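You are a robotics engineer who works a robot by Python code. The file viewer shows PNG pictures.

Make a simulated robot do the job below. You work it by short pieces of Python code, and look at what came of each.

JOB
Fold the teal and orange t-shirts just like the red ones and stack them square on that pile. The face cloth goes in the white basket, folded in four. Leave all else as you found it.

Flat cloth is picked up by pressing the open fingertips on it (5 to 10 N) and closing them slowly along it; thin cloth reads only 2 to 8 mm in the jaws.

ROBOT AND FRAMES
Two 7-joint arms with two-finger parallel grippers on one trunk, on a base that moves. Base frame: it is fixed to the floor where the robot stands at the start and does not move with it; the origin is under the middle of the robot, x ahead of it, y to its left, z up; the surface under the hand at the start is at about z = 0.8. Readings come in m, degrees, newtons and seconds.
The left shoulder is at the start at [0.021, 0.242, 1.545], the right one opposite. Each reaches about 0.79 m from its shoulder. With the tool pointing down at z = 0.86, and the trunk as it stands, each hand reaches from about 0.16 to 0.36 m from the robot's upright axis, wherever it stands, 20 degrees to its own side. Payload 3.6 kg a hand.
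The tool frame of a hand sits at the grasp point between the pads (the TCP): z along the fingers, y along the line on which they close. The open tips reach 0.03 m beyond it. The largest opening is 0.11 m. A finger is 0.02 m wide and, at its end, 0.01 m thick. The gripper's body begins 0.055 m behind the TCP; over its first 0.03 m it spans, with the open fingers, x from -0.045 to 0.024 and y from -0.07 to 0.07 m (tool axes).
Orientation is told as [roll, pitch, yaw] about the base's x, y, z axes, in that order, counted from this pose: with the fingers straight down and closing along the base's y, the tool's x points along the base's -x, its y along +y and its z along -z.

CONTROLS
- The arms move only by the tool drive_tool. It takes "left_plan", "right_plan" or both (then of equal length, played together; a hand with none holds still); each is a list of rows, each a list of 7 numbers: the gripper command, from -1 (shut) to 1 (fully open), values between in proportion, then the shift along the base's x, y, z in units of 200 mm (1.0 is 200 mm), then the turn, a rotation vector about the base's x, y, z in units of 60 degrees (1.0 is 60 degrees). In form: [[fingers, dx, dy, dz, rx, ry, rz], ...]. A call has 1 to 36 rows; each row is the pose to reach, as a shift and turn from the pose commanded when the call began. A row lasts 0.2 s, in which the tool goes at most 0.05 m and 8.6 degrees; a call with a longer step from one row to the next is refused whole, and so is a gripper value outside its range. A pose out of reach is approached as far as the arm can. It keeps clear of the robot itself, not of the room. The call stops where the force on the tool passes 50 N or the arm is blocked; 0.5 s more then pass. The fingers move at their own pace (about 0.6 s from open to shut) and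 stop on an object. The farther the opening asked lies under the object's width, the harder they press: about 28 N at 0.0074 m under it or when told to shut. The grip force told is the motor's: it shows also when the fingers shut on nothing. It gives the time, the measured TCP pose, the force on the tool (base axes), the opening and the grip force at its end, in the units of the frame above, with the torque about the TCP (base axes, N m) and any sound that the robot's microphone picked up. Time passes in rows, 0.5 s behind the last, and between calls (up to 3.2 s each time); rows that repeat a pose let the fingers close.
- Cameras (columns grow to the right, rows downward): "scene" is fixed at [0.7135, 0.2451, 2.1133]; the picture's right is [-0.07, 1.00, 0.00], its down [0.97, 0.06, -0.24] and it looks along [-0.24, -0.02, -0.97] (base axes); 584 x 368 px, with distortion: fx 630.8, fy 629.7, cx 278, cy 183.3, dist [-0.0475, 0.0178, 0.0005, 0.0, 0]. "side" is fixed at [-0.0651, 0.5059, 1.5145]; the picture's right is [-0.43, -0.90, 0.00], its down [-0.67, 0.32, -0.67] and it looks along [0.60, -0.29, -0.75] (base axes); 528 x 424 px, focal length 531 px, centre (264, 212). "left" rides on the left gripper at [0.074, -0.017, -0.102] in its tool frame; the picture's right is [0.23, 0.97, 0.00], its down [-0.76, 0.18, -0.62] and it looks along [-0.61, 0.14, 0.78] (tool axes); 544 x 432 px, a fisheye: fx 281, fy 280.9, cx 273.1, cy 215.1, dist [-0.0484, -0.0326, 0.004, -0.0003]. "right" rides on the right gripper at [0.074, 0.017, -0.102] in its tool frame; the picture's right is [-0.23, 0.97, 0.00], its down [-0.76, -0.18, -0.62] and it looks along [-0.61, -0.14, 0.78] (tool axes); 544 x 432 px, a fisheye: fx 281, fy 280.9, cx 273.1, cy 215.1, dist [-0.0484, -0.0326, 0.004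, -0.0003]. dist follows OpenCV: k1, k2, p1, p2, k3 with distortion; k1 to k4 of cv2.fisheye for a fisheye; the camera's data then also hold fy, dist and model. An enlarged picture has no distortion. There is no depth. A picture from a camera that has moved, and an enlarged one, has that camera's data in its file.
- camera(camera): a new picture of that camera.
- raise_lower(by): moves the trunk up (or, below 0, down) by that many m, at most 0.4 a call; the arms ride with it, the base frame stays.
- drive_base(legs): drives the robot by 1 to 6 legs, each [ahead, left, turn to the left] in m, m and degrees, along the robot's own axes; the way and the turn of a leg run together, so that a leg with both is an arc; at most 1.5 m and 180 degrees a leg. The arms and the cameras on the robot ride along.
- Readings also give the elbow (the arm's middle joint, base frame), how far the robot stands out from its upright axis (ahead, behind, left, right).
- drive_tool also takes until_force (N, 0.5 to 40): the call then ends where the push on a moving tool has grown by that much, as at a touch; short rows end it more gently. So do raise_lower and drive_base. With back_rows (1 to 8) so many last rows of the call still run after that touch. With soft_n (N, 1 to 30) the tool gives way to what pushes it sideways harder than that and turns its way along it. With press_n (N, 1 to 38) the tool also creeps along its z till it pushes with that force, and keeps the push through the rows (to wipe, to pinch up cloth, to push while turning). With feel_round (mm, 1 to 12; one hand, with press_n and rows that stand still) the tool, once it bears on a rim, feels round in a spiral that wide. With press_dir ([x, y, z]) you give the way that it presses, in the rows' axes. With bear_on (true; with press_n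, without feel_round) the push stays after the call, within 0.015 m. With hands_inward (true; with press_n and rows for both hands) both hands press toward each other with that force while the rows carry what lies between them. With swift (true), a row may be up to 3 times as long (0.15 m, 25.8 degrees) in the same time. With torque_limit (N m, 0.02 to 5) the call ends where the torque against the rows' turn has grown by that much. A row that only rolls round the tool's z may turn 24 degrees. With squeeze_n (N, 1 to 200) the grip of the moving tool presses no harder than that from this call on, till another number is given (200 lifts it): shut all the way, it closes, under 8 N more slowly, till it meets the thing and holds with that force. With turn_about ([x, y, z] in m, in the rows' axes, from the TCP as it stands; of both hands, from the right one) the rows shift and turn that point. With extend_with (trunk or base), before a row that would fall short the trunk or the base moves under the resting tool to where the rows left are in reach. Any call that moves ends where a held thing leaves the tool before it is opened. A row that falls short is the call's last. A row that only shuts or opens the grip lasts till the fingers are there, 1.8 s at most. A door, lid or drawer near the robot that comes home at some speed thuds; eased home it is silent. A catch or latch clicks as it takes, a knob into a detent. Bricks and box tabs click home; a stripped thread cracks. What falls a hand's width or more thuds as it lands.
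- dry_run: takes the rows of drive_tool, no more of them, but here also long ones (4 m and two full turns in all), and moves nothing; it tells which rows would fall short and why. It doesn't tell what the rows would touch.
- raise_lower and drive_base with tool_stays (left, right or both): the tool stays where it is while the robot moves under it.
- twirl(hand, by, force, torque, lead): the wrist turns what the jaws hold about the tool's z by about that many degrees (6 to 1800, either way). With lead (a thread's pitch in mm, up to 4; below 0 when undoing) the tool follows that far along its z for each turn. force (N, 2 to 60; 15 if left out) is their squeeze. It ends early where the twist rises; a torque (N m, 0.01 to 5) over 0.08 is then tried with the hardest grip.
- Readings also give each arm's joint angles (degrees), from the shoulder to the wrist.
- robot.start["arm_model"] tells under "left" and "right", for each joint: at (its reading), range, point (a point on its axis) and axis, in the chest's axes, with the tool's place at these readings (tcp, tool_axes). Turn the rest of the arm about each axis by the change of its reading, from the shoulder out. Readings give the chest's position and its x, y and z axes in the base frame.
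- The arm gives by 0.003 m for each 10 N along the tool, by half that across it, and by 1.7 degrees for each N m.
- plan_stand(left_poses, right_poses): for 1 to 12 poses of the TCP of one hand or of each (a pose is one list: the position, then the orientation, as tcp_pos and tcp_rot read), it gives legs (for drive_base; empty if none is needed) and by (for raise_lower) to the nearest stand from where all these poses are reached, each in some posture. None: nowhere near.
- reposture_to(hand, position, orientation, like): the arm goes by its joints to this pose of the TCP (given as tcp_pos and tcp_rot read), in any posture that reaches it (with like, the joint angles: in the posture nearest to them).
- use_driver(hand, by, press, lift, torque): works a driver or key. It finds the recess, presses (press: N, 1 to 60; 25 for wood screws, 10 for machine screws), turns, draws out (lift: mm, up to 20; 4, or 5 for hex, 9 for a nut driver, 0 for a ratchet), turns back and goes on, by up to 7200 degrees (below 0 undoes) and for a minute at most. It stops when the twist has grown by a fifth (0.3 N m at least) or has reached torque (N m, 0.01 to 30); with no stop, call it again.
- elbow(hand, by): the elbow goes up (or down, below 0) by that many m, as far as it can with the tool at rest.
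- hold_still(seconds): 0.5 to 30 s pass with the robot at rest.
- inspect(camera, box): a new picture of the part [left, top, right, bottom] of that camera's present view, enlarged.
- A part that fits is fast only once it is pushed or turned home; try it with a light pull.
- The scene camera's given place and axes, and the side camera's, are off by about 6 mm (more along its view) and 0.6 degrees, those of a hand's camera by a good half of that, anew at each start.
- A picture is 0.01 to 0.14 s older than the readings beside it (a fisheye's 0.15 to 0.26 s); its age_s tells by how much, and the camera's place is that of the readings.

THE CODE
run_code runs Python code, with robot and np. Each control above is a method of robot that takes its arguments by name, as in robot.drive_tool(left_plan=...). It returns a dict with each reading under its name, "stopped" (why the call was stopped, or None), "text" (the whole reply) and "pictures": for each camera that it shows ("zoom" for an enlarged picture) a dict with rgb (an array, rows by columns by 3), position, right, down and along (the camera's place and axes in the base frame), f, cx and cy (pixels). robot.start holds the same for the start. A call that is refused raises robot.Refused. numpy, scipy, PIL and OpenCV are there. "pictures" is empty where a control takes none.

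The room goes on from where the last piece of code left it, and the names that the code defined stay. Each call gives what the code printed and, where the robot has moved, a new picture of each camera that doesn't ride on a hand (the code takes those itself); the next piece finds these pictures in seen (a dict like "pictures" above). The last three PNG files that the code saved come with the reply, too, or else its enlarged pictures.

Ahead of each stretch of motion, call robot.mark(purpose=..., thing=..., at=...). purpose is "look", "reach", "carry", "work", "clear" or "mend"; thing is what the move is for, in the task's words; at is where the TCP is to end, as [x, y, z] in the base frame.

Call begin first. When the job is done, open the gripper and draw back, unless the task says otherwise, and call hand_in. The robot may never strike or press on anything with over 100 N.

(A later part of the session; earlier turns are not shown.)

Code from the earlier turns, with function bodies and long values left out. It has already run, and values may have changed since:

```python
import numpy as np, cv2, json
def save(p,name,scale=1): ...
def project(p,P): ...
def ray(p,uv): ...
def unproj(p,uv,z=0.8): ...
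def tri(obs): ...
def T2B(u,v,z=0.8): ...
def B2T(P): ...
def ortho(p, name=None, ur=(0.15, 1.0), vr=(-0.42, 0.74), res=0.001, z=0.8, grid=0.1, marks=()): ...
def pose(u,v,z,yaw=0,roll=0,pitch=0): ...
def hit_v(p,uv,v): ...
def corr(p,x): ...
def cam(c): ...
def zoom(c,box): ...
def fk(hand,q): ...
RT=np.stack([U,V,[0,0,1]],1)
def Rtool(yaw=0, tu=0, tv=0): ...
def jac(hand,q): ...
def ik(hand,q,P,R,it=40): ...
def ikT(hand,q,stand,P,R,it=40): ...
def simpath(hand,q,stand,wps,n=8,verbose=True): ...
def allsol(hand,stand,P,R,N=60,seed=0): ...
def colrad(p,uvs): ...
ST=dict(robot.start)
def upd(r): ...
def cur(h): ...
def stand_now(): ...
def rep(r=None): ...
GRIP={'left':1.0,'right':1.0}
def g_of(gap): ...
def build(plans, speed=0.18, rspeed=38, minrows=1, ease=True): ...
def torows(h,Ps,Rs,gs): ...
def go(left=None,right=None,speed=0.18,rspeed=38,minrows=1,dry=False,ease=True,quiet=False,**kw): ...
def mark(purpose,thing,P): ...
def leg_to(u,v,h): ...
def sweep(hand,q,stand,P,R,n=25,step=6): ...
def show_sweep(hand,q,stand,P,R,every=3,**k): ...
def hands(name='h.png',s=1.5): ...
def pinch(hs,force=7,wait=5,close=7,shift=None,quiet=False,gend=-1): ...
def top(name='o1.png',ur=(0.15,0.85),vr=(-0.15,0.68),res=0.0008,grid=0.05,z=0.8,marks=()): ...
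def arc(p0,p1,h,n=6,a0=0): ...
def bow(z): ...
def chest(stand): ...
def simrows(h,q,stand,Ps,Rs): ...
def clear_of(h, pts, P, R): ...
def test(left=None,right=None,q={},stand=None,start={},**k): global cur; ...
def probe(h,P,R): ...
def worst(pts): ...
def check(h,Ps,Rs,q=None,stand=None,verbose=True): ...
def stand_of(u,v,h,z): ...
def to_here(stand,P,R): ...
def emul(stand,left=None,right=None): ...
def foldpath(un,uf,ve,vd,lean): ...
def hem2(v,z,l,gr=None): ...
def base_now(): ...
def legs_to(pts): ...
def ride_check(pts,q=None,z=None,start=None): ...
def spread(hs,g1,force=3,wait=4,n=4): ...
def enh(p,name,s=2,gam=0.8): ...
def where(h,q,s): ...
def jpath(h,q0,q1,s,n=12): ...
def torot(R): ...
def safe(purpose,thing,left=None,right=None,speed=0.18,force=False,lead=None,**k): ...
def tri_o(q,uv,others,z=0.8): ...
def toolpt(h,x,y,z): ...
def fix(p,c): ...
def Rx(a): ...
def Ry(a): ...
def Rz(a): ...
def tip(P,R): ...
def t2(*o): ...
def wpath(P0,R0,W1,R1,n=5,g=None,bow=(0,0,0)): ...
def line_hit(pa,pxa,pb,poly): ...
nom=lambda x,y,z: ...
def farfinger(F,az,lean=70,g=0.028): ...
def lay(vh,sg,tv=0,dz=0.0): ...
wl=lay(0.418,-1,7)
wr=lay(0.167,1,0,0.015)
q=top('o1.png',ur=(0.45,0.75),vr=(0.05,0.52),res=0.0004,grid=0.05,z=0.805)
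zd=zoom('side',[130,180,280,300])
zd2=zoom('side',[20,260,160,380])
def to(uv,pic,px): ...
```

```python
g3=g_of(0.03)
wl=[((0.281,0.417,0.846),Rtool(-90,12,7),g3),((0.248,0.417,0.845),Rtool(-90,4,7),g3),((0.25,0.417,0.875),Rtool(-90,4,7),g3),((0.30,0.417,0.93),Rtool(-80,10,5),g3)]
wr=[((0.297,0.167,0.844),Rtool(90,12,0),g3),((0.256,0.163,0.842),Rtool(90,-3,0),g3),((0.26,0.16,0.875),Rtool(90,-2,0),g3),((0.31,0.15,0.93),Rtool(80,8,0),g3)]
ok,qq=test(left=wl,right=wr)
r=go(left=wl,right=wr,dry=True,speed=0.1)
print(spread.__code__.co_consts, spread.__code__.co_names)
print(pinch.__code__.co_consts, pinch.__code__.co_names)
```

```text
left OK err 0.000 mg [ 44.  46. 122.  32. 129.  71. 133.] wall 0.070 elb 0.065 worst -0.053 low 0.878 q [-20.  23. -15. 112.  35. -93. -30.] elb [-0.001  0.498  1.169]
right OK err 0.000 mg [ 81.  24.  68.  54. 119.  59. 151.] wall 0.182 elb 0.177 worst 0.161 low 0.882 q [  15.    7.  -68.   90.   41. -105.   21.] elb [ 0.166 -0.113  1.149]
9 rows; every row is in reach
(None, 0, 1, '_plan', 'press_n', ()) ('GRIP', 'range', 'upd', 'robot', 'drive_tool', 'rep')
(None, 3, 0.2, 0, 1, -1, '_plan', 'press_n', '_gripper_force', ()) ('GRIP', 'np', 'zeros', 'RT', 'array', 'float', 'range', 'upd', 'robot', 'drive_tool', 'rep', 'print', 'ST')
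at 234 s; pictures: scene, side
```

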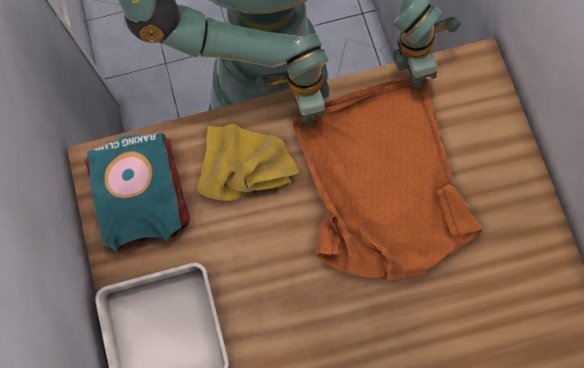

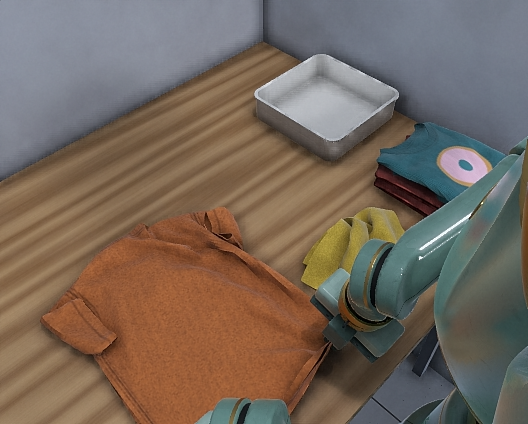

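```python
DZ=0.20
RLs=Rtool(15,12,2.5); RRs=Rtool(-12,16,0)
wl2=wl+[((0.45,0.39,1.02),Rtool(-35,20,4),g_of(0.02)),((0.565,0.365,0.89+DZ),RLs,g_of(0.012))]
wr2=wr+[((0.45,0.15,1.02),Rtool(40,20,0),g_of(0.035)),((0.57,0.17,0.91+DZ),RRs,g_of(0.035))]
ok,qq=test(left=wl2,right=wr2)
s=stand_of(0.05,0.14,0.2,1.449-DZ); print(np.round(s,3))
ok,q3=test(left=[((0.595,0.366,0.835),RLs,None),((0.585,0.415,0.835),RLs,None),((0.565,0.49,0.835),RLs,None)],right=[((0.62,0.255,0.84),RRs,None),((0.575,0.05,0.835),RRs,None)],q=qq,stand=s,start={'left':(np.array((0.565,0.365,0.89)),RLs),'right':(np.array((0.57,0.17,0.91)),RRs)})
for tu,tv in ((25,10),(25,20)):
    R_=Rtool(-12,tu,tv)
    test(right=[((0.615,0.245,0.84),R_,None)],q=qq,stand=s,start={'right':(np.array((0.57,0.17,0.91)),RRs)})
```

```text
left BAD err 0.000 mg [ 44.   7. 122.  31. 126.  43. 129.] wall 0.071 elb 0.066 worst -0.055 low 0.877 q [  31.  -16.   15.   85.   19. -121.   43.] elb [0.251 0.3   1.202]
right OK err 0.000 mg [ 81.   3.  68.  52. 119.  50.  91.] wall 0.182 elb 0.177 worst 0.156 low 0.882 q [  40.  -20.  -26.   64.   31. -113.   81.] elb [0.278 0.016 1.24 ]
[0.087 0.14  0.2   1.249]
Traceback (most recent call last):
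  File "code122", line 7, in <module>
    ok,q3=test(left=[((0.595,0.366,0.835),RLs,None),((0.585,0.415,0.835),RLs,None),((0.565,0.49,0.835),RLs,None)],right=[((0.62,0.255,0.84),RRs,None),((0.575,0.05,0.835),RRs,None)],q=qq,stand=s,start={'left':(np.array((0.565,0.365,0.89)),RLs),'right':(np.array((0.57,0.17,0.91)),RRs)})
          ~~~~^^^^^^^^^^^^^^^^^^^^^^^^^^^^^^^^^^^^^^^^^^^^^^^^^^^^^^^^^^^^^^^^^^^^^^^^^^^^^^^^^^^^^^^^^^^^^^^^^^^^^^^^^^^^^^^^^^^^^^^^^^^^^^^^^^^^^^^^^^^^^^^^^^^^^^^^^^^^^^^^^^^^^^^^^^^^^^^^^^^^^^^^^^^^^^^^^^^^^^^^^^^^^^^^^^^^^^^^^^^^^^^^^^^^^^^^^^^^^^^^^^^^^^^^^^^^^^^^^^^^^^^^^^^^^^^
  File "code24", line 29, in test
    try: out=build(plans,**k)
             ~~~~~^^^^^^^^^^^
  File "code10", line 34, in build
    d=max(d,np.linalg.norm(L[k+1][0]-L[k][0])/sp[k],np.degrees(Rot.from_matrix(L[k+1][1]@L[k][1].T).magnitude())/rspeed,abs(L[k+1][2]-L[k][2])*0.3)
                           ~^^^^^
IndexError: list index out of range
at 234 s; pictures: none, as the robot has not moved
```

```python
wl2=wl+[((0.44,0.405,1.02),Rtool(-35,20,2),g_of(0.02)),((0.56,0.39,0.90+DZ),Rtool(8,14,0),g_of(0.012))]
wr2=wr+[((0.44,0.135,1.02),Rtool(45,20,3),g_of(0.035)),((0.55,0.12,0.93+DZ),Rtool(5,20,10),g_of(0.035))]
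ok,qq=test(left=wl2,right=wr2)
mark('clear','orange t-shirt',wl2[3][0])
r=go(left=wl2[:2],right=wr2[:2],speed=0.07)
r=safe('reach','orange t-shirt',left=wl2[2:],right=wr2[2:],speed=0.2,lead='left',force=True)
q=top('o1.png',ur=(0.15,0.85),vr=(-0.1,0.66))
```

```text
left OK err 0.000 mg [ 44.  11. 122.  30. 125.  39. 133.] wall 0.071 elb 0.066 worst -0.058 low 0.877 q [  29.  -12.   15.   89.   28. -125.   37.] elb [0.248 0.322 1.193]
right OK err 0.000 mg [ 81.  15.  68.  49. 119.  46. 107.] wall 0.180 elb 0.175 worst 0.117 low 0.882 q [  31.   -8.  -26.   88.   45. -118.   65.] elb [ 0.252 -0.044  1.196]
4 rows
stopped: None t 235.9
left T [0.2496 0.4178 0.8429] z-ax [ 0.07  0.12 -0.99] yaw -90 gap 0.0297 F [0.7 0.7 0.1] elb [0.003 0.5   1.169] q [-19.  25. -24.  95.  28. -79. -38.]
right T [0.2563 0.1637 0.8413] z-ax [-0.05 -0.   -1.  ] yaw 90 gap 0.03 F [ 0.3  0.1 -0.1] elb [ 0.164 -0.081  1.148] q [ 15.   1. -74.  68.  43. -87.   4.]
stand [0.058 0.14  0.3   1.449]
left OK err 0.000 mg [ 44.  11. 124.  30. 125.  39. 135.] wall 0.069 elb 0.064 worst -0.058 low 0.907 q [  29.  -12.   15.   89.   28. -125.   37.] elb [0.248 0.323 1.193]
right OK err 0.000 mg [ 80.  14.  74.  49. 119.  46. 108.] wall 0.181 elb 0.176 worst 0.117 low 0.915 q [  30.   -9.  -26.   88.   45. -118.   64.] elb [ 0.252 -0.042  1.195]
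15 rows; every row is in reach
15 rows
stopped: None t 239.4
left T [0.5597 0.3891 1.0997] z-ax [ 0.23 -0.   -0.97] yaw 8 gap 0.0125 F [-0.   0.5  0.3] elb [0.249 0.319 1.194] q [  30.  -13.   16.   89.   28. -125.   37.]
right T [0.5505 0.1196 1.1306] z-ax [ 0.34  0.17 -0.93] yaw 6 gap 0.036 F [-0.2  0.3 -0.1] elb [ 0.255 -0.045  1.195] q [  31.   -8.  -26.   88.   46. -119.   65.]
stand [0.058 0.139 0.3   1.448]
at 239 s; pictures: scene, side, o1.png
```

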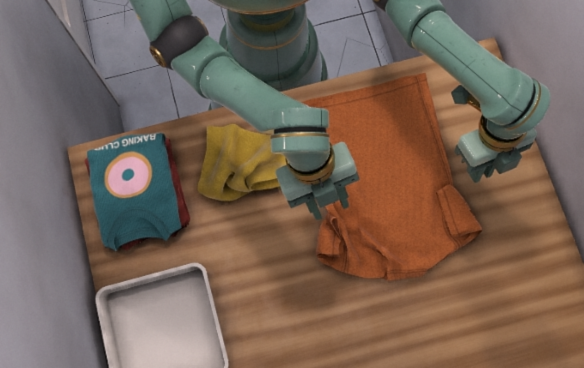

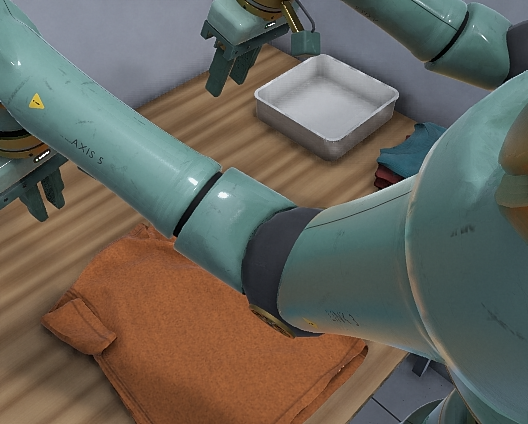

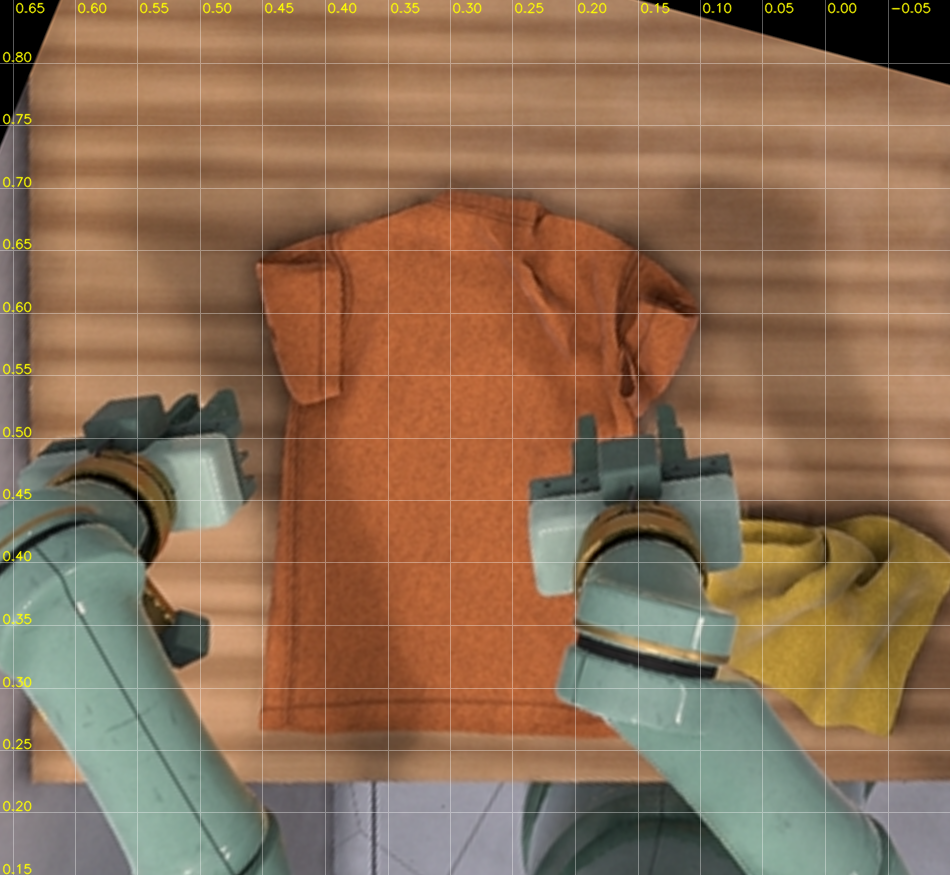

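```python
mark('reach','orange t-shirt',(0.56,0.39,0.90))
r=upd(robot.raise_lower(by=-0.2)); rep(r)
RLs=Rtool(14,12,2.5)
Pt,_=tip((0.595,0.358,0.813),RLs)
wl=[(Pt+[0,0.003,0.02],RLs,g_of(0.012)),(Pt,RLs,None)]
r=safe('reach','orange t-shirt',left=wl,speed=0.12)
pl,pr=hands()
```

```text
stopped: None t 242.4
left T [0.5602 0.389  0.9009] z-ax [ 0.24 -0.   -0.97] yaw 8 gap 0.0125 F [0.7 0.5 0.2] elb [0.255 0.319 0.979] q [  29.  -13.   14.   98.   33. -131.   40.]
right T [0.5504 0.1196 0.9313] z-ax [ 0.34  0.17 -0.93] yaw 6 gap 0.036 F [-0.3  0.1  0. ] elb [ 0.259 -0.041  0.98 ] q [  30.   -9.  -26.   96.   46. -124.   68.]
stand [0.088 0.139 0.3   1.249]
left OK err 0.000 mg [ 97.  11. 136.  52. 134.  38. 125.] wall 0.193 elb 0.238 worst -0.002 low 0.890 q [  31.  -10.    6.   81.   24. -113.   47.] elb [0.264 0.332 0.981]
4 rows; every row is in reach
4 rows
stopped: None t 243.6
left T [0.5884 0.3578 0.8415] z-ax [ 0.2   0.04 -0.98] yaw 14 gap 0.0125 F [0.1 0.4 0.6] elb [0.264 0.33  0.981] q [  31.  -10.    6.   81.   24. -114.   46.]
right T [0.5501 0.1192 0.9302] z-ax [ 0.34  0.17 -0.93] yaw 6 gap 0.036 F [ 0.1 -0.  -0.2] elb [ 0.259 -0.041  0.979] q [  30.   -9.  -26.   96.   46. -124.   68.]
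stand [0.088 0.139 0.3   1.249]
at 244 s; pictures: scene, side, h.png
```

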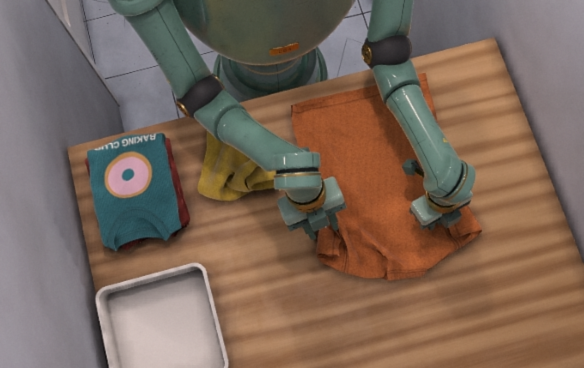

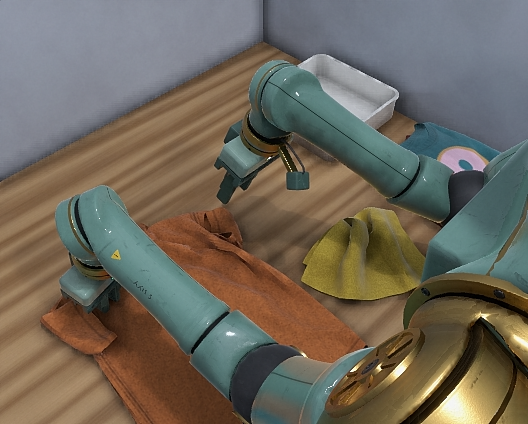

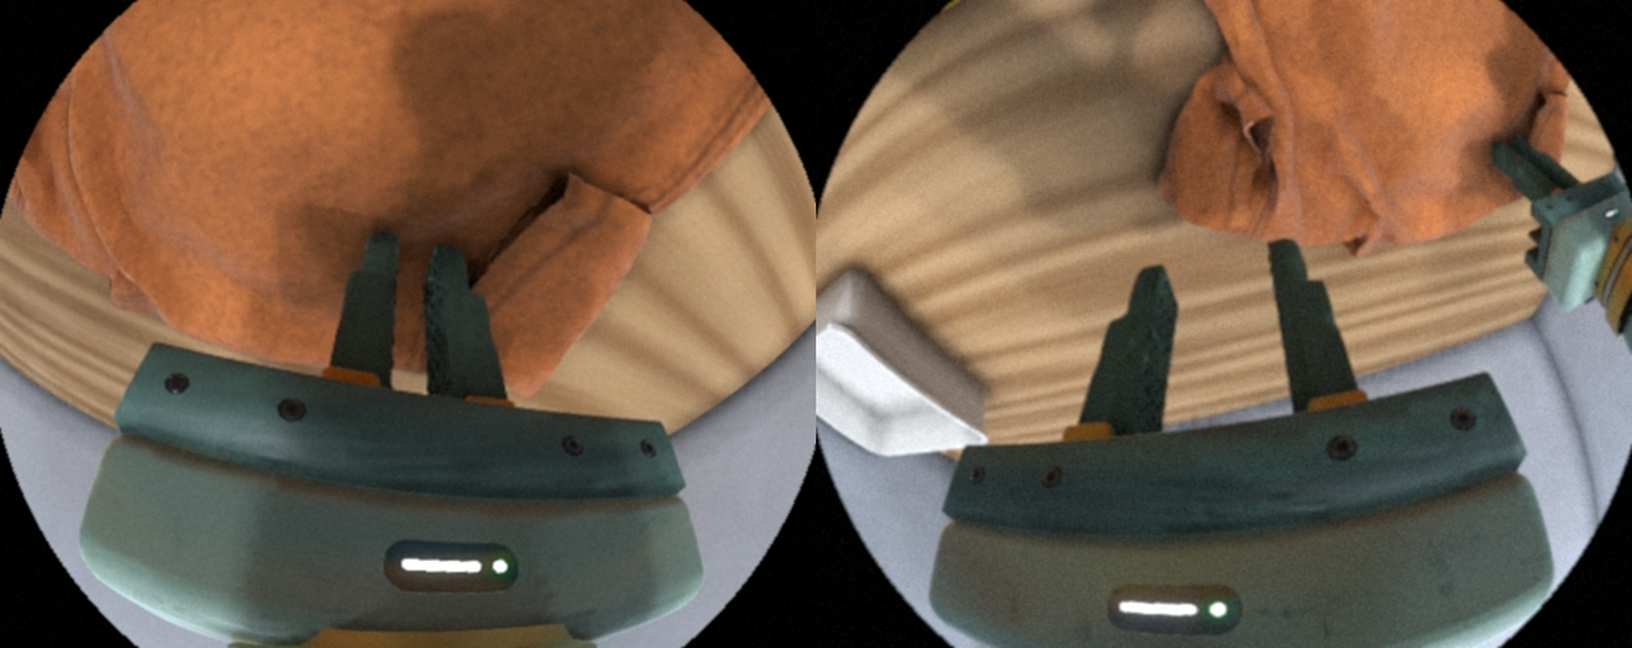

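```python
print(np.round(RT,3), np.round(T2B(1,0,0),3))
def sweep_open(h,gap0,gap1,sign,force=4,wait=4,n=8,bear=False,extra=0):
    P,R=cur(h); y=RT@R[:,1]*sign
    rows=[[float(g_of(gap0)),0,0,0,0,0,0]]*wait
    for t in np.linspace(0,1,n+1)[1:]:
        gp=gap0+(gap1-gap0)*t; d=y*(gp-gap0)/2/0.2
        rows.append([float(np.clip(g_of(gp),-1,1)),*[float(x) for x in d],0,0,0])
    rows+= [rows[-1]]*extra
    kw={h+'_plan':rows,'press_n':force}
    if bear: kw['bear_on']=True
    r=upd(robot.drive_tool(**kw)); GRIP[h]=rows[-1][0]; rep(r); return r
P,R=cur('left')
mark('work','orange t-shirt',P+0.049*R[:,1])
r=sweep_open('left',0.0125,0.11,+1,force=4,wait=4,n=8)
pl,pr=hands()
zd2=zoom('side',[10,240,170,380]); save(zd2,'b.png',2)
```

```text
[[ 0.941 -0.337  0.   ]
 [ 0.337  0.941  0.   ]
 [ 0.     0.     1.   ]] [0.941 0.337 0.   ]
stopped: None t 246.4
left T [0.5785 0.4044 0.8366] z-ax [ 0.21  0.05 -0.98] yaw 14 gap 0.1096 F [ 1.  -1.3  5.7] elb [0.256 0.352 0.974] q [  29.   -6.   10.   83.   27. -114.   41.]
right T [0.5499 0.1191 0.9302] z-ax [ 0.34  0.17 -0.93] yaw 6 gap 0.036 F [ 0.1  0.2 -0.1] elb [ 0.259 -0.041  0.979] q [  30.   -9.  -26.   96.   46. -124.   68.]
stand [0.088 0.139 0.2   1.249]
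at 247 s; pictures: scene, side, h.png, b.png
```

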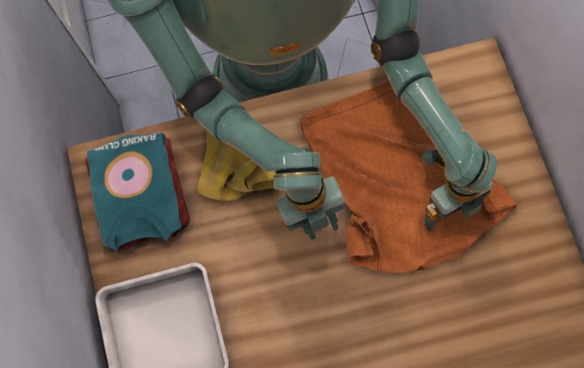

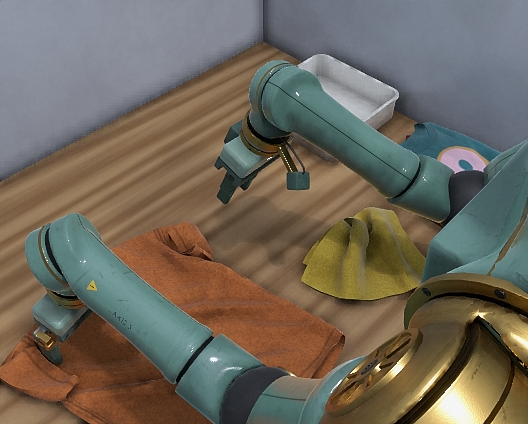

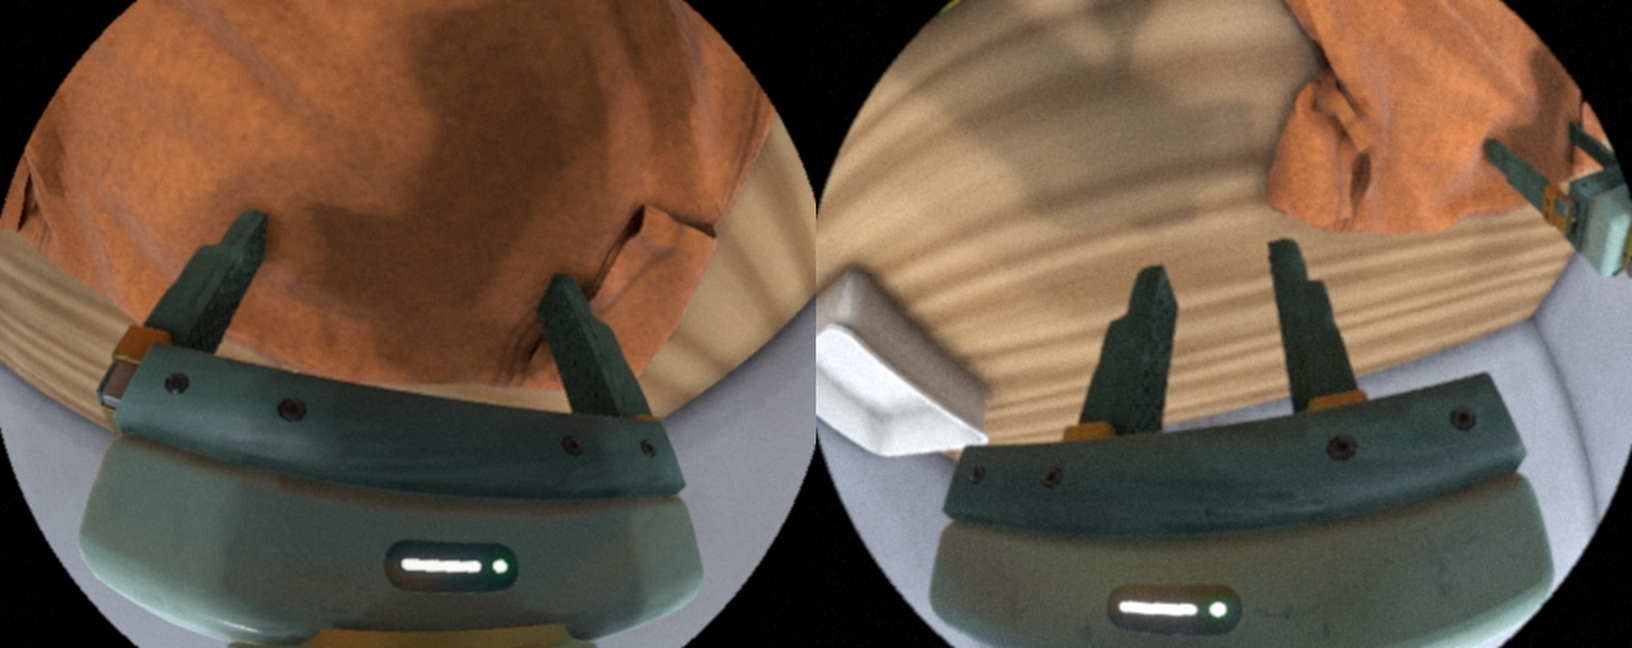

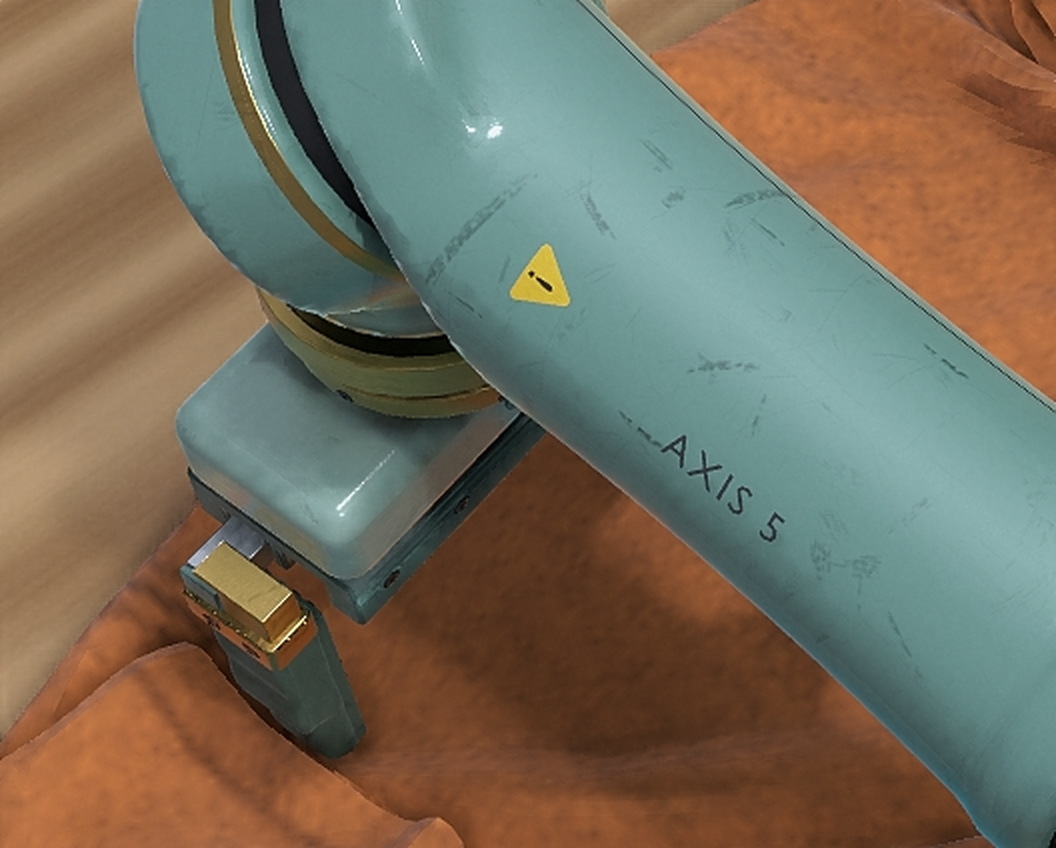

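```python
print(np.round(cur('left')[1],3))
q=top('o1.png',ur=(0.2,0.75),vr=(0.05,0.62),res=0.0006,grid=0.05,z=0.805)
zd=zoom('side',[120,195,250,300]); save(zd,'a.png',2)
zr=zoom('right',[270,10,440,180]); enh(zr,'b.png',2)
```

```text
[[-0.948 -0.238  0.211]
 [-0.233  0.971  0.048]
 [-0.216 -0.003 -0.976]]
at 247 s; pictures: o1.png, a.png, b.png
```

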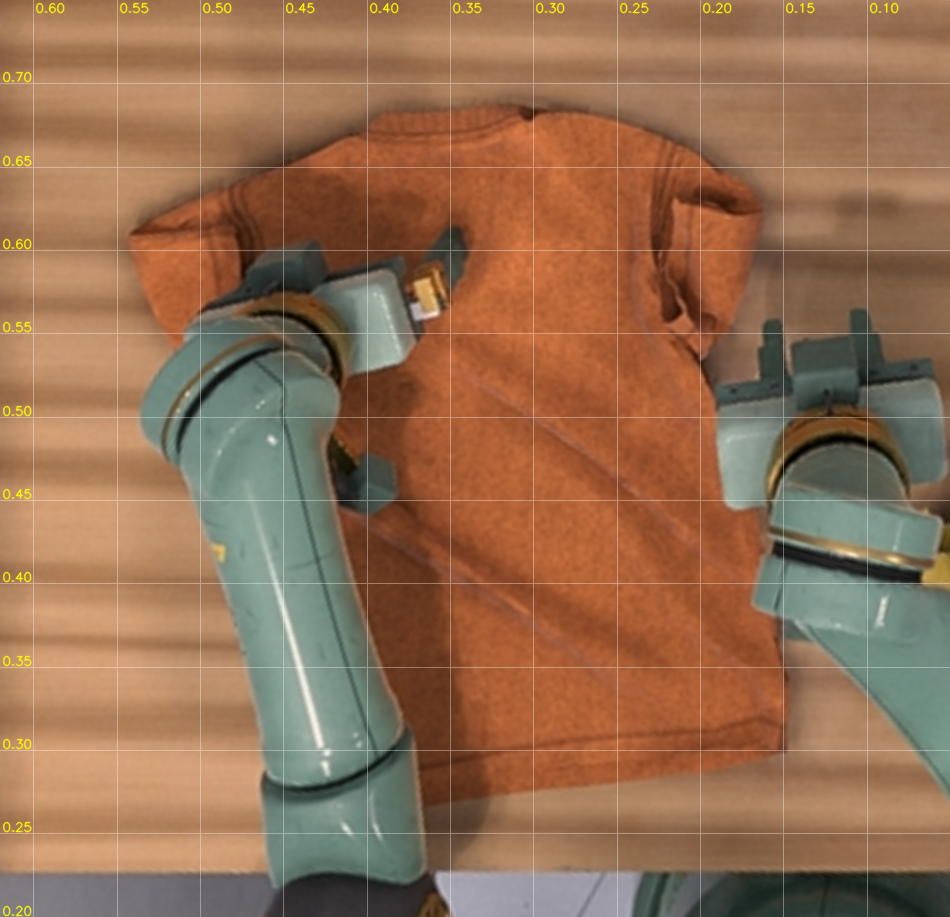

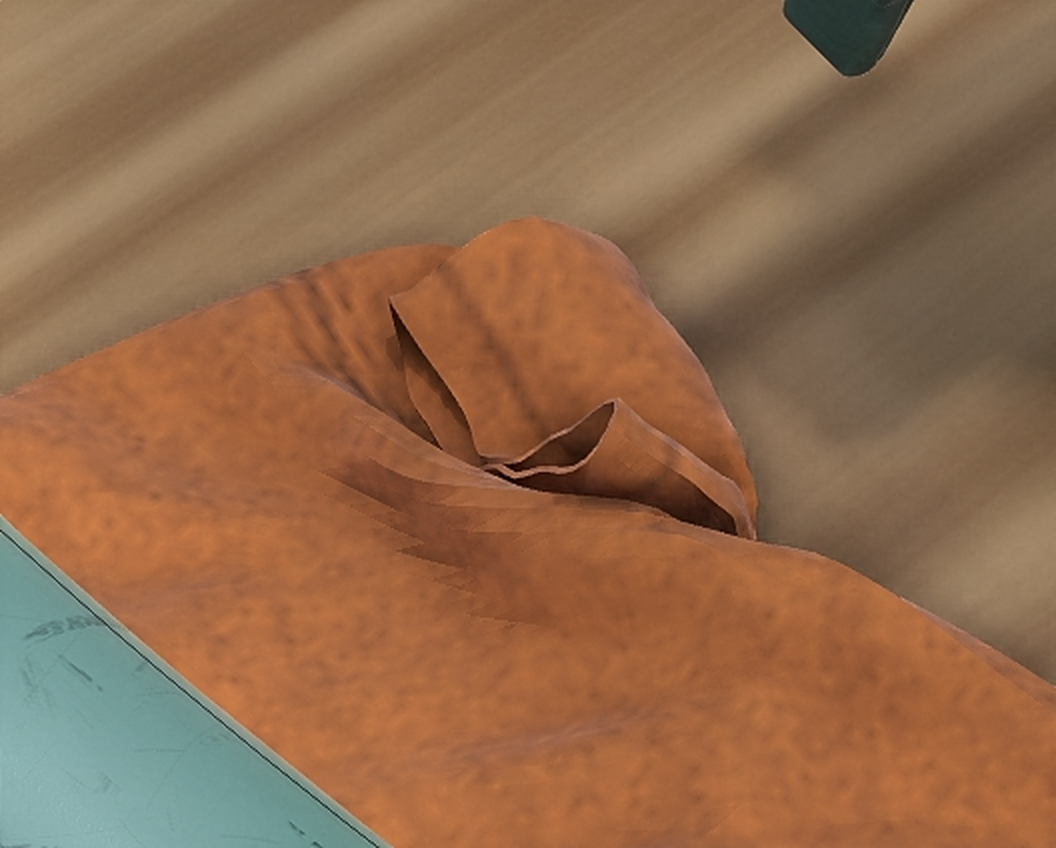

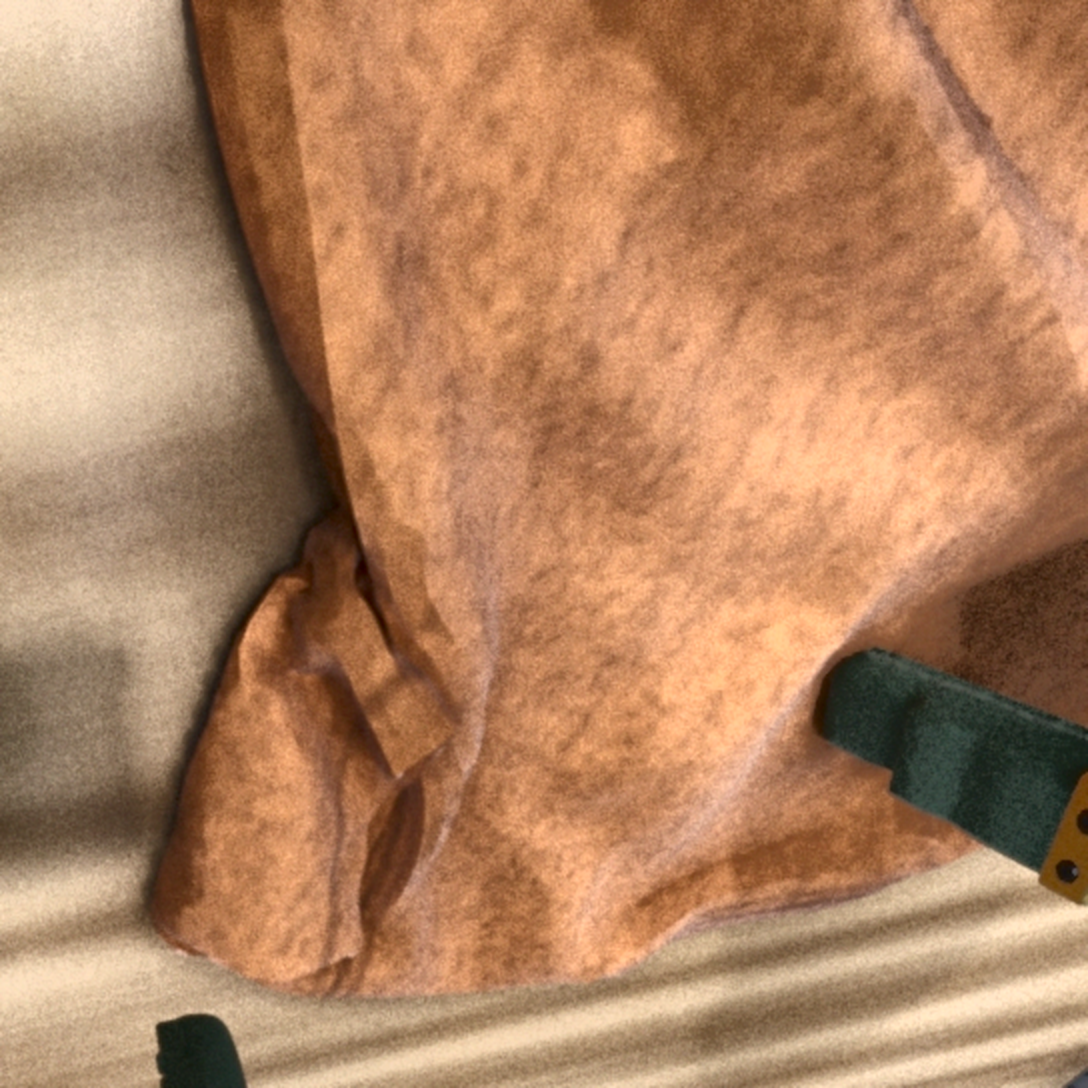

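```python
for nm,uv,px in (('top corner',(0.630,0.214),(390,298)),('loop',(0.556,0.205),(617,402)),('mid',(0.588,0.224),(483,462)),('fold',(0.623,0.163),(560,228)),('ridge',(0.60,0.238),(380,410))):
    print(nm,to(uv,zd,px))
print('top corner',t2((zd,390,298),(zr,355,955)),'loop',t2((zd,617,402),(zr,395,778)))
def Rh(yaw,tu=0,tv=0): return Rz(yaw)@Rtool(0,tu,tv)
def finger(F,R,gap,side):
    # TCP that puts the tip centre of the finger on tool side (+1: +y) at F
    return np.array(F)-R@np.array([0,side*(gap/2+0.005),0.03])
RRb=Rh(-7,20,7); gb=0.02
F0=np.array((0.610,0.252,0.811)); F1=np.array((0.592,0.085,0.8085))
wr=[(finger(F0+[-0.01,-0.01,0.05],RRb,gb,-1),RRb,g_of(gb)),(finger(F0,RRb,gb,-1),RRb,None),(finger(F1,RRb,gb,-1),RRb,None)]
print([np.round(w[0],3) for w in wr]); test(right=wr); r=go(right=wr,dry=True)
```

```text
top corner (array([0.6325, 0.2119, 0.823 ]), [0.0012, 0.0012])
loop (array([0.5638, 0.2021, 0.8413]), [0.0039, 0.0039])
mid (array([0.59  , 0.2228, 0.8161]), [0.0009, 0.0009])
fold (array([0.6271, 0.1664, 0.8129]), [0.0055, 0.0055])
ridge (array([0.6041, 0.2345, 0.8312]), [0.0018, 0.0018])
top corner (array([0.6285, 0.2152, 0.8267]), [0.0016, 0.0016]) loop (array([0.5635, 0.2063, 0.8429]), [0.0013, 0.0013])
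[array([0.591, 0.255, 0.891]), array([0.601, 0.265, 0.841]), array([0.583, 0.098, 0.838])]
right BAD err 0.004 mg [98.  2. 55. 29. 95. 42. 71.] wall 0.137 elb 0.132 worst 0.127 low 0.873 q [ 67.  16. -92.  78.  67. -75. 101.] elb [ 0.379 -0.158  1.1  ]
14 rows; every row is in reach
at 247 s; pictures: scene, side
```

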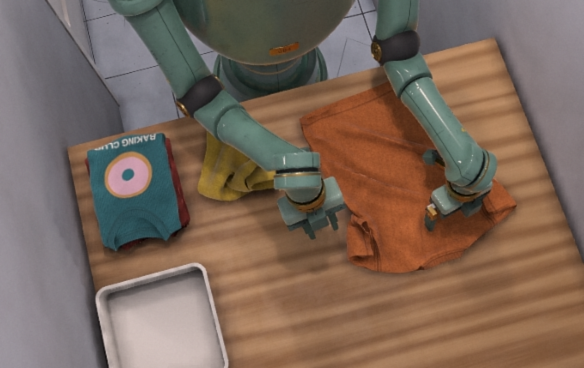

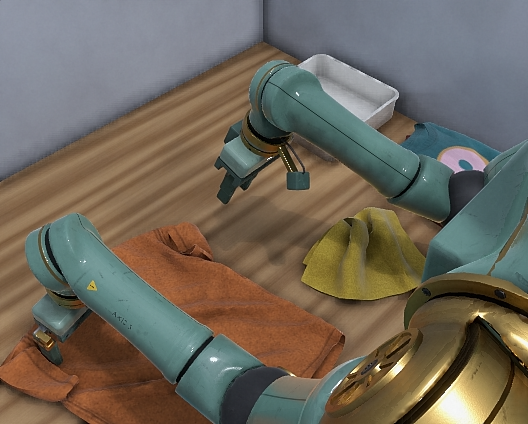

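```python
RRb=Rh(-7,22,7)
F0=np.array((0.606,0.250,0.813)); F1=np.array((0.598,0.20,0.8105)); F2=np.array((0.585,0.075,0.8095))
wr=[(finger(F0+[-0.005,-0.01,0.045],RRb,gb,-1),RRb,g_of(gb)),(finger(F0,RRb,gb,-1),RRb,None)]
mark('mend','orange t-shirt',cur('left')[0])
r=upd(robot.drive_tool(left_plan=[[GRIP['left'],0,0,0,0,0,0]]*3,press_n=7,bear_on=True)); rep(r)
r=safe('work','orange t-shirt',right=wr,speed=0.16,force=True)
r=safe('work','orange t-shirt',right=[(finger(F1,RRb,gb,-1),RRb,None),(finger(F2,RRb,gb,-1),RRb,None)],speed=0.09,force=True)
q=top('o1.png',ur=(0.2,0.75),vr=(0.0,0.62),res=0.0006,grid=0.05,z=0.805)
pl,pr=hands()
```

```text
stopped: None t 247.6
left T [0.5786 0.4043 0.8366] z-ax [ 0.21  0.05 -0.98] yaw 14 gap 0.1096 F [ 1.4 -0.9  7.6] elb [0.257 0.352 0.974] q [  29.   -6.   10.   83.   27. -114.   41.]
right T [0.5497 0.1191 0.9302] z-ax [ 0.34  0.17 -0.93] yaw 6 gap 0.036 F [0.  0.1 0.2] elb [ 0.259 -0.041  0.979] q [  30.   -9.  -26.   96.   46. -124.   68.]
stand [0.088 0.139 0.3   1.249]
right BAD err 0.000 mg [ 98.   2.  79.  33. 118.  43.  85.] wall 0.265 elb 0.260 worst 0.129 low 0.876 q [ 59. -21. -68.  35.  46. -75.  87.] elb [0.34  0.035 1.088]
7 rows; every row is in reach
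7 rows
stopped: None t 249.5
left T [0.5785 0.4042 0.8366] z-ax [ 0.21  0.05 -0.98] yaw 14 gap 0.1096 F [ 1.2 -0.5  7.5] elb [0.257 0.352 0.974] q [  29.   -6.   10.   83.   27. -114.   41.]
right T [0.5965 0.2627 0.8423] z-ax [ 0.39  0.07 -0.92] yaw -6 gap 0.02 F [ 0.2 -0.2  0.1] elb [0.329 0.041 1.076] q [ 54. -23. -55.  36.  34. -78.  83.]
stand [0.088 0.139 0.2   1.249]
right BAD err 0.000 mg [104.   3.  92.  38. 120.  68.  87.] wall 0.171 elb 0.166 worst 0.117 low 0.872 q [ 38.   8. -48.  82.  44. -96.  82.] elb [ 0.291 -0.124  0.993]
10 rows; every row is in reach
10 rows
stopped: None t 252.0
left T [0.5786 0.4043 0.8366] z-ax [ 0.21  0.05 -0.98] yaw 14 gap 0.1096 F [ 1.2 -0.8  7.3] elb [0.257 0.352 0.974] q [  29.   -6.   10.   83.   27. -114.   41.]
right T [0.5747 0.0874 0.8388] z-ax [ 0.38  0.07 -0.92] yaw -6 gap 0.02 F [0.1 0.2 0. ] elb [ 0.291 -0.122  0.992] q [ 37.   8. -47.  83.  44. -97.  82.]
stand [0.088 0.139 0.2   1.249]
at 252 s; pictures: scene, side, o1.png, h.png
```

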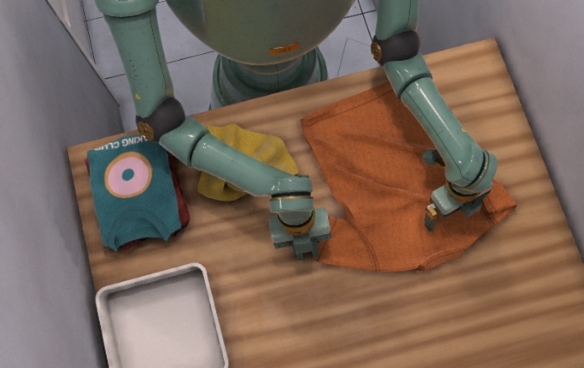

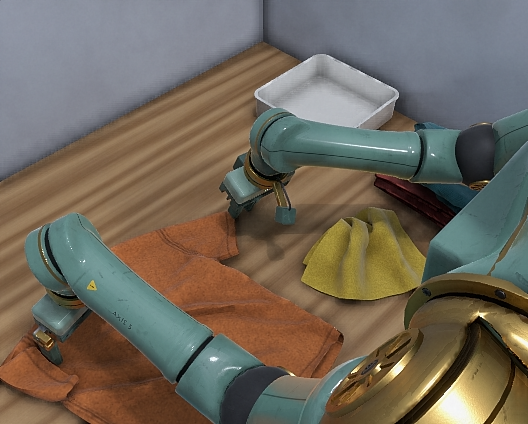

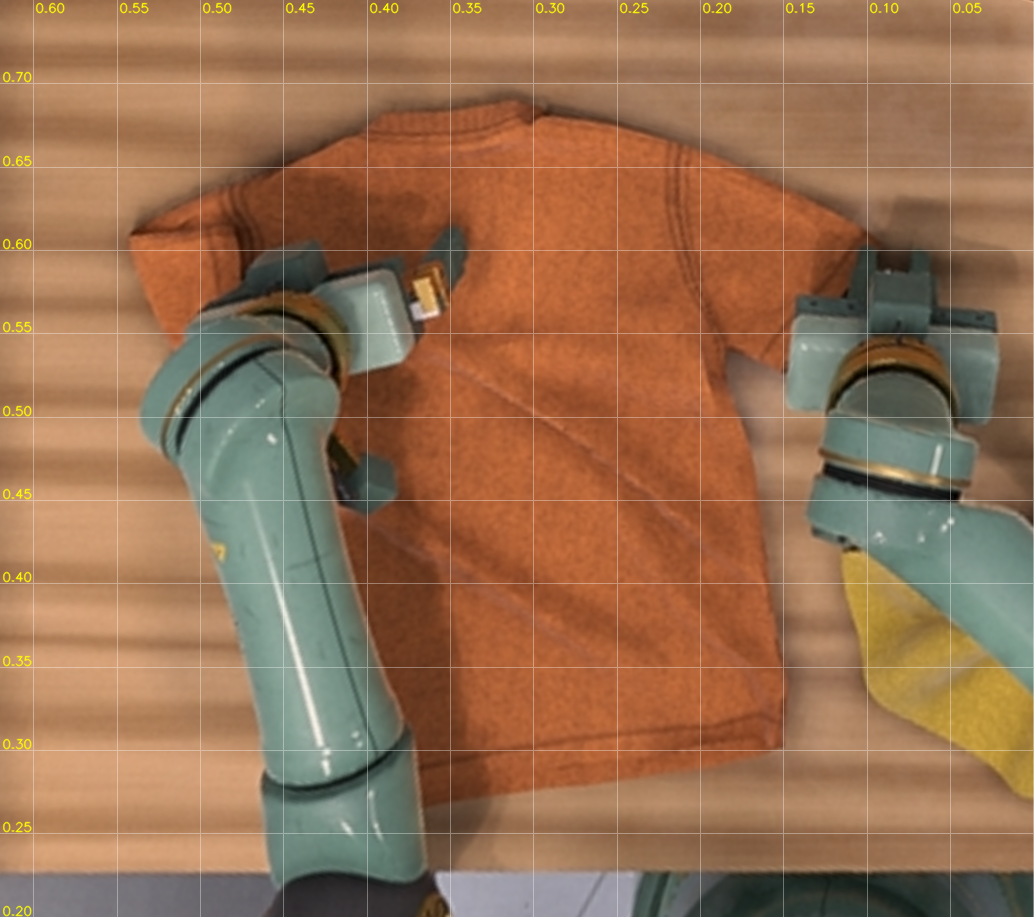

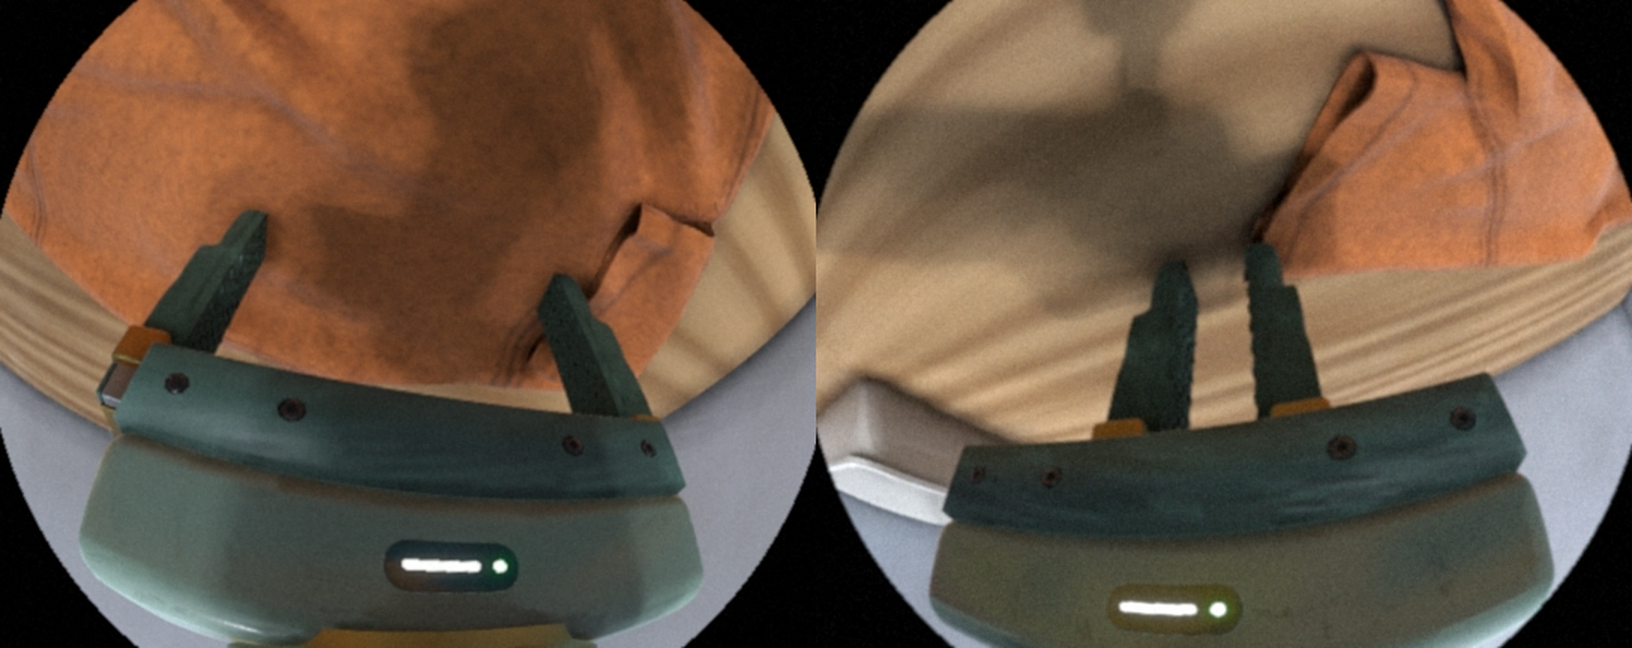

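```python
def uT(p,px,z=0.806,s=1.5,x0=0): return np.round(np.ravel(B2T(np.ravel(unproj(p,((px[0]-x0)/s,px[1]/s),z)))),4)
for px in ((1365,52),(1300,160),(1255,232),(1290,275),(1462,72),(1490,262)): print(px,uT(pr,px,x0=816))
PR,RR=cur('right'); print('fingers',np.round(PR+RR@[0,0.015,0.03],3),np.round(PR+RR@[0,-0.015,0.03],3))
for px in ((645,207),(590,298),(713,233),(530,375)): print('L',px,uT(pl,px,0.811))
PL,RL=cur('left'); print('fingers',np.round(PL+RL@[0,0.06,0.03],3),np.round(PL+RL@[0,-0.06,0.03],3))
```

```text
(1365, 52) [0.5189 0.1527 0.806 ]
(1300, 160) [0.5512 0.1265 0.806 ]
(1255, 232) [0.5759 0.1051 0.806 ]
(1290, 275) [0.6077 0.1118 0.806 ]
(1462, 72) [0.5312 0.1877 0.806 ]
(1490, 262) [0.6573 0.2238 0.806 ]
fingers [0.588 0.104 0.813] [0.585 0.075 0.809]
L (645, 207) [0.5184 0.4607 0.811 ]
L (590, 298) [0.5631 0.4746 0.811 ]
L (713, 233) [0.5065 0.4957 0.811 ]
L (530, 375) [0.6192 0.4887 0.811 ]
fingers [0.571 0.464 0.807] [0.599 0.347 0.808]
at 252 s; pictures: none, as the robot has not moved
```

```python
def pinch2(spec,force=7,wait=4,close=7,frac=1.0):
    # spec: {hand: side of the finger that stays (+1: +y, -1: -y, 0: both move)}
    kw={}
    for h,side in spec.items():
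        P,R=cur(h); g0=ST[h+'_finger_gap']; y=RT@R[:,1]*side*frac
        rows=[[float(GRIP[h]),0,0,0,0,0,0]]*wait
        for t in np.linspace(0,1,close+1)[1:]:
            gg=GRIP[h]+(-1-GRIP[h])*t; gp=max(g0*(1-t),0.006); d=y*(g0-gp)/2/0.2
            rows.append([float(gg),*[float(x) for x in d],0,0,0])
        rows+=[rows[-1]]
        kw[h+'_plan']=rows
    r=upd(robot.drive_tool(press_n=force,**kw))
    for h in spec: GRIP[h]=-1
    rep(r); print({h:ST[h+'_gripper_force'] for h in spec}); return r
RRp=Rh(-20,15,3); gp=0.036
P=finger((0.566,0.110,0.812),RRp,gp,-1)
wr=[(cur('right')[0]+[-0.003,0.008,0.012],Rh(-12,19,5),g_of(0.028)),(P+[0,-0.004,0.012],RRp,g_of(gp)),(P,RRp,g_of(gp))]
r=safe('reach','orange t-shirt',right=wr,speed=0.08)
mark('work','orange t-shirt',P)
r=pinch2({'right':+1},force=7)
pl,pr=hands()
```

```text
right OK err 0.000 mg [105.  18. 102.  63. 118.  52.  73.] wall 0.195 elb 0.190 worst 0.133 low 0.885 q [  41.   -5.  -45.   70.   44. -109.   99.] elb [ 0.303 -0.054  1.006]
4 rows; every row is in reach
4 rows
stopped: None t 253.3
left T [0.5786 0.4043 0.8366] z-ax [ 0.21  0.05 -0.98] yaw 14 gap 0.1096 F [ 0.9 -1.   7.7] elb [0.257 0.352 0.974] q [  29.   -6.   10.   83.   27. -114.   41.]
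right T [0.566  0.1337 0.8424] z-ax [ 0.27 -0.04 -0.96] yaw -20 gap 0.035 F [ 0.1 -0.1  0. ] elb [ 0.304 -0.055  1.007] q [  41.   -5.  -45.   71.   44. -110.  100.]
stand [0.088 0.139 0.3   1.249]
stopped: None t 260.7
left T [0.5786 0.4043 0.8366] z-ax [ 0.21  0.05 -0.98] yaw 14 gap 0.1096 F [ 0.3 -0.4  6.8] elb [0.257 0.353 0.974] q [  29.   -6.   10.   83.   27. -114.   41.]
right T [0.5745 0.1461 0.8341] z-ax [ 0.26 -0.04 -0.96] yaw -20 gap 0.0044 F [-1.  -0.8  7.1] elb [ 0.312 -0.043  1.016] q [  43.   -7.  -46.   64.   43. -104.   98.]
stand [0.087 0.139 0.3   1.249]
{'right': 4.2}
at 261 s; pictures: scene, side, h.png
```

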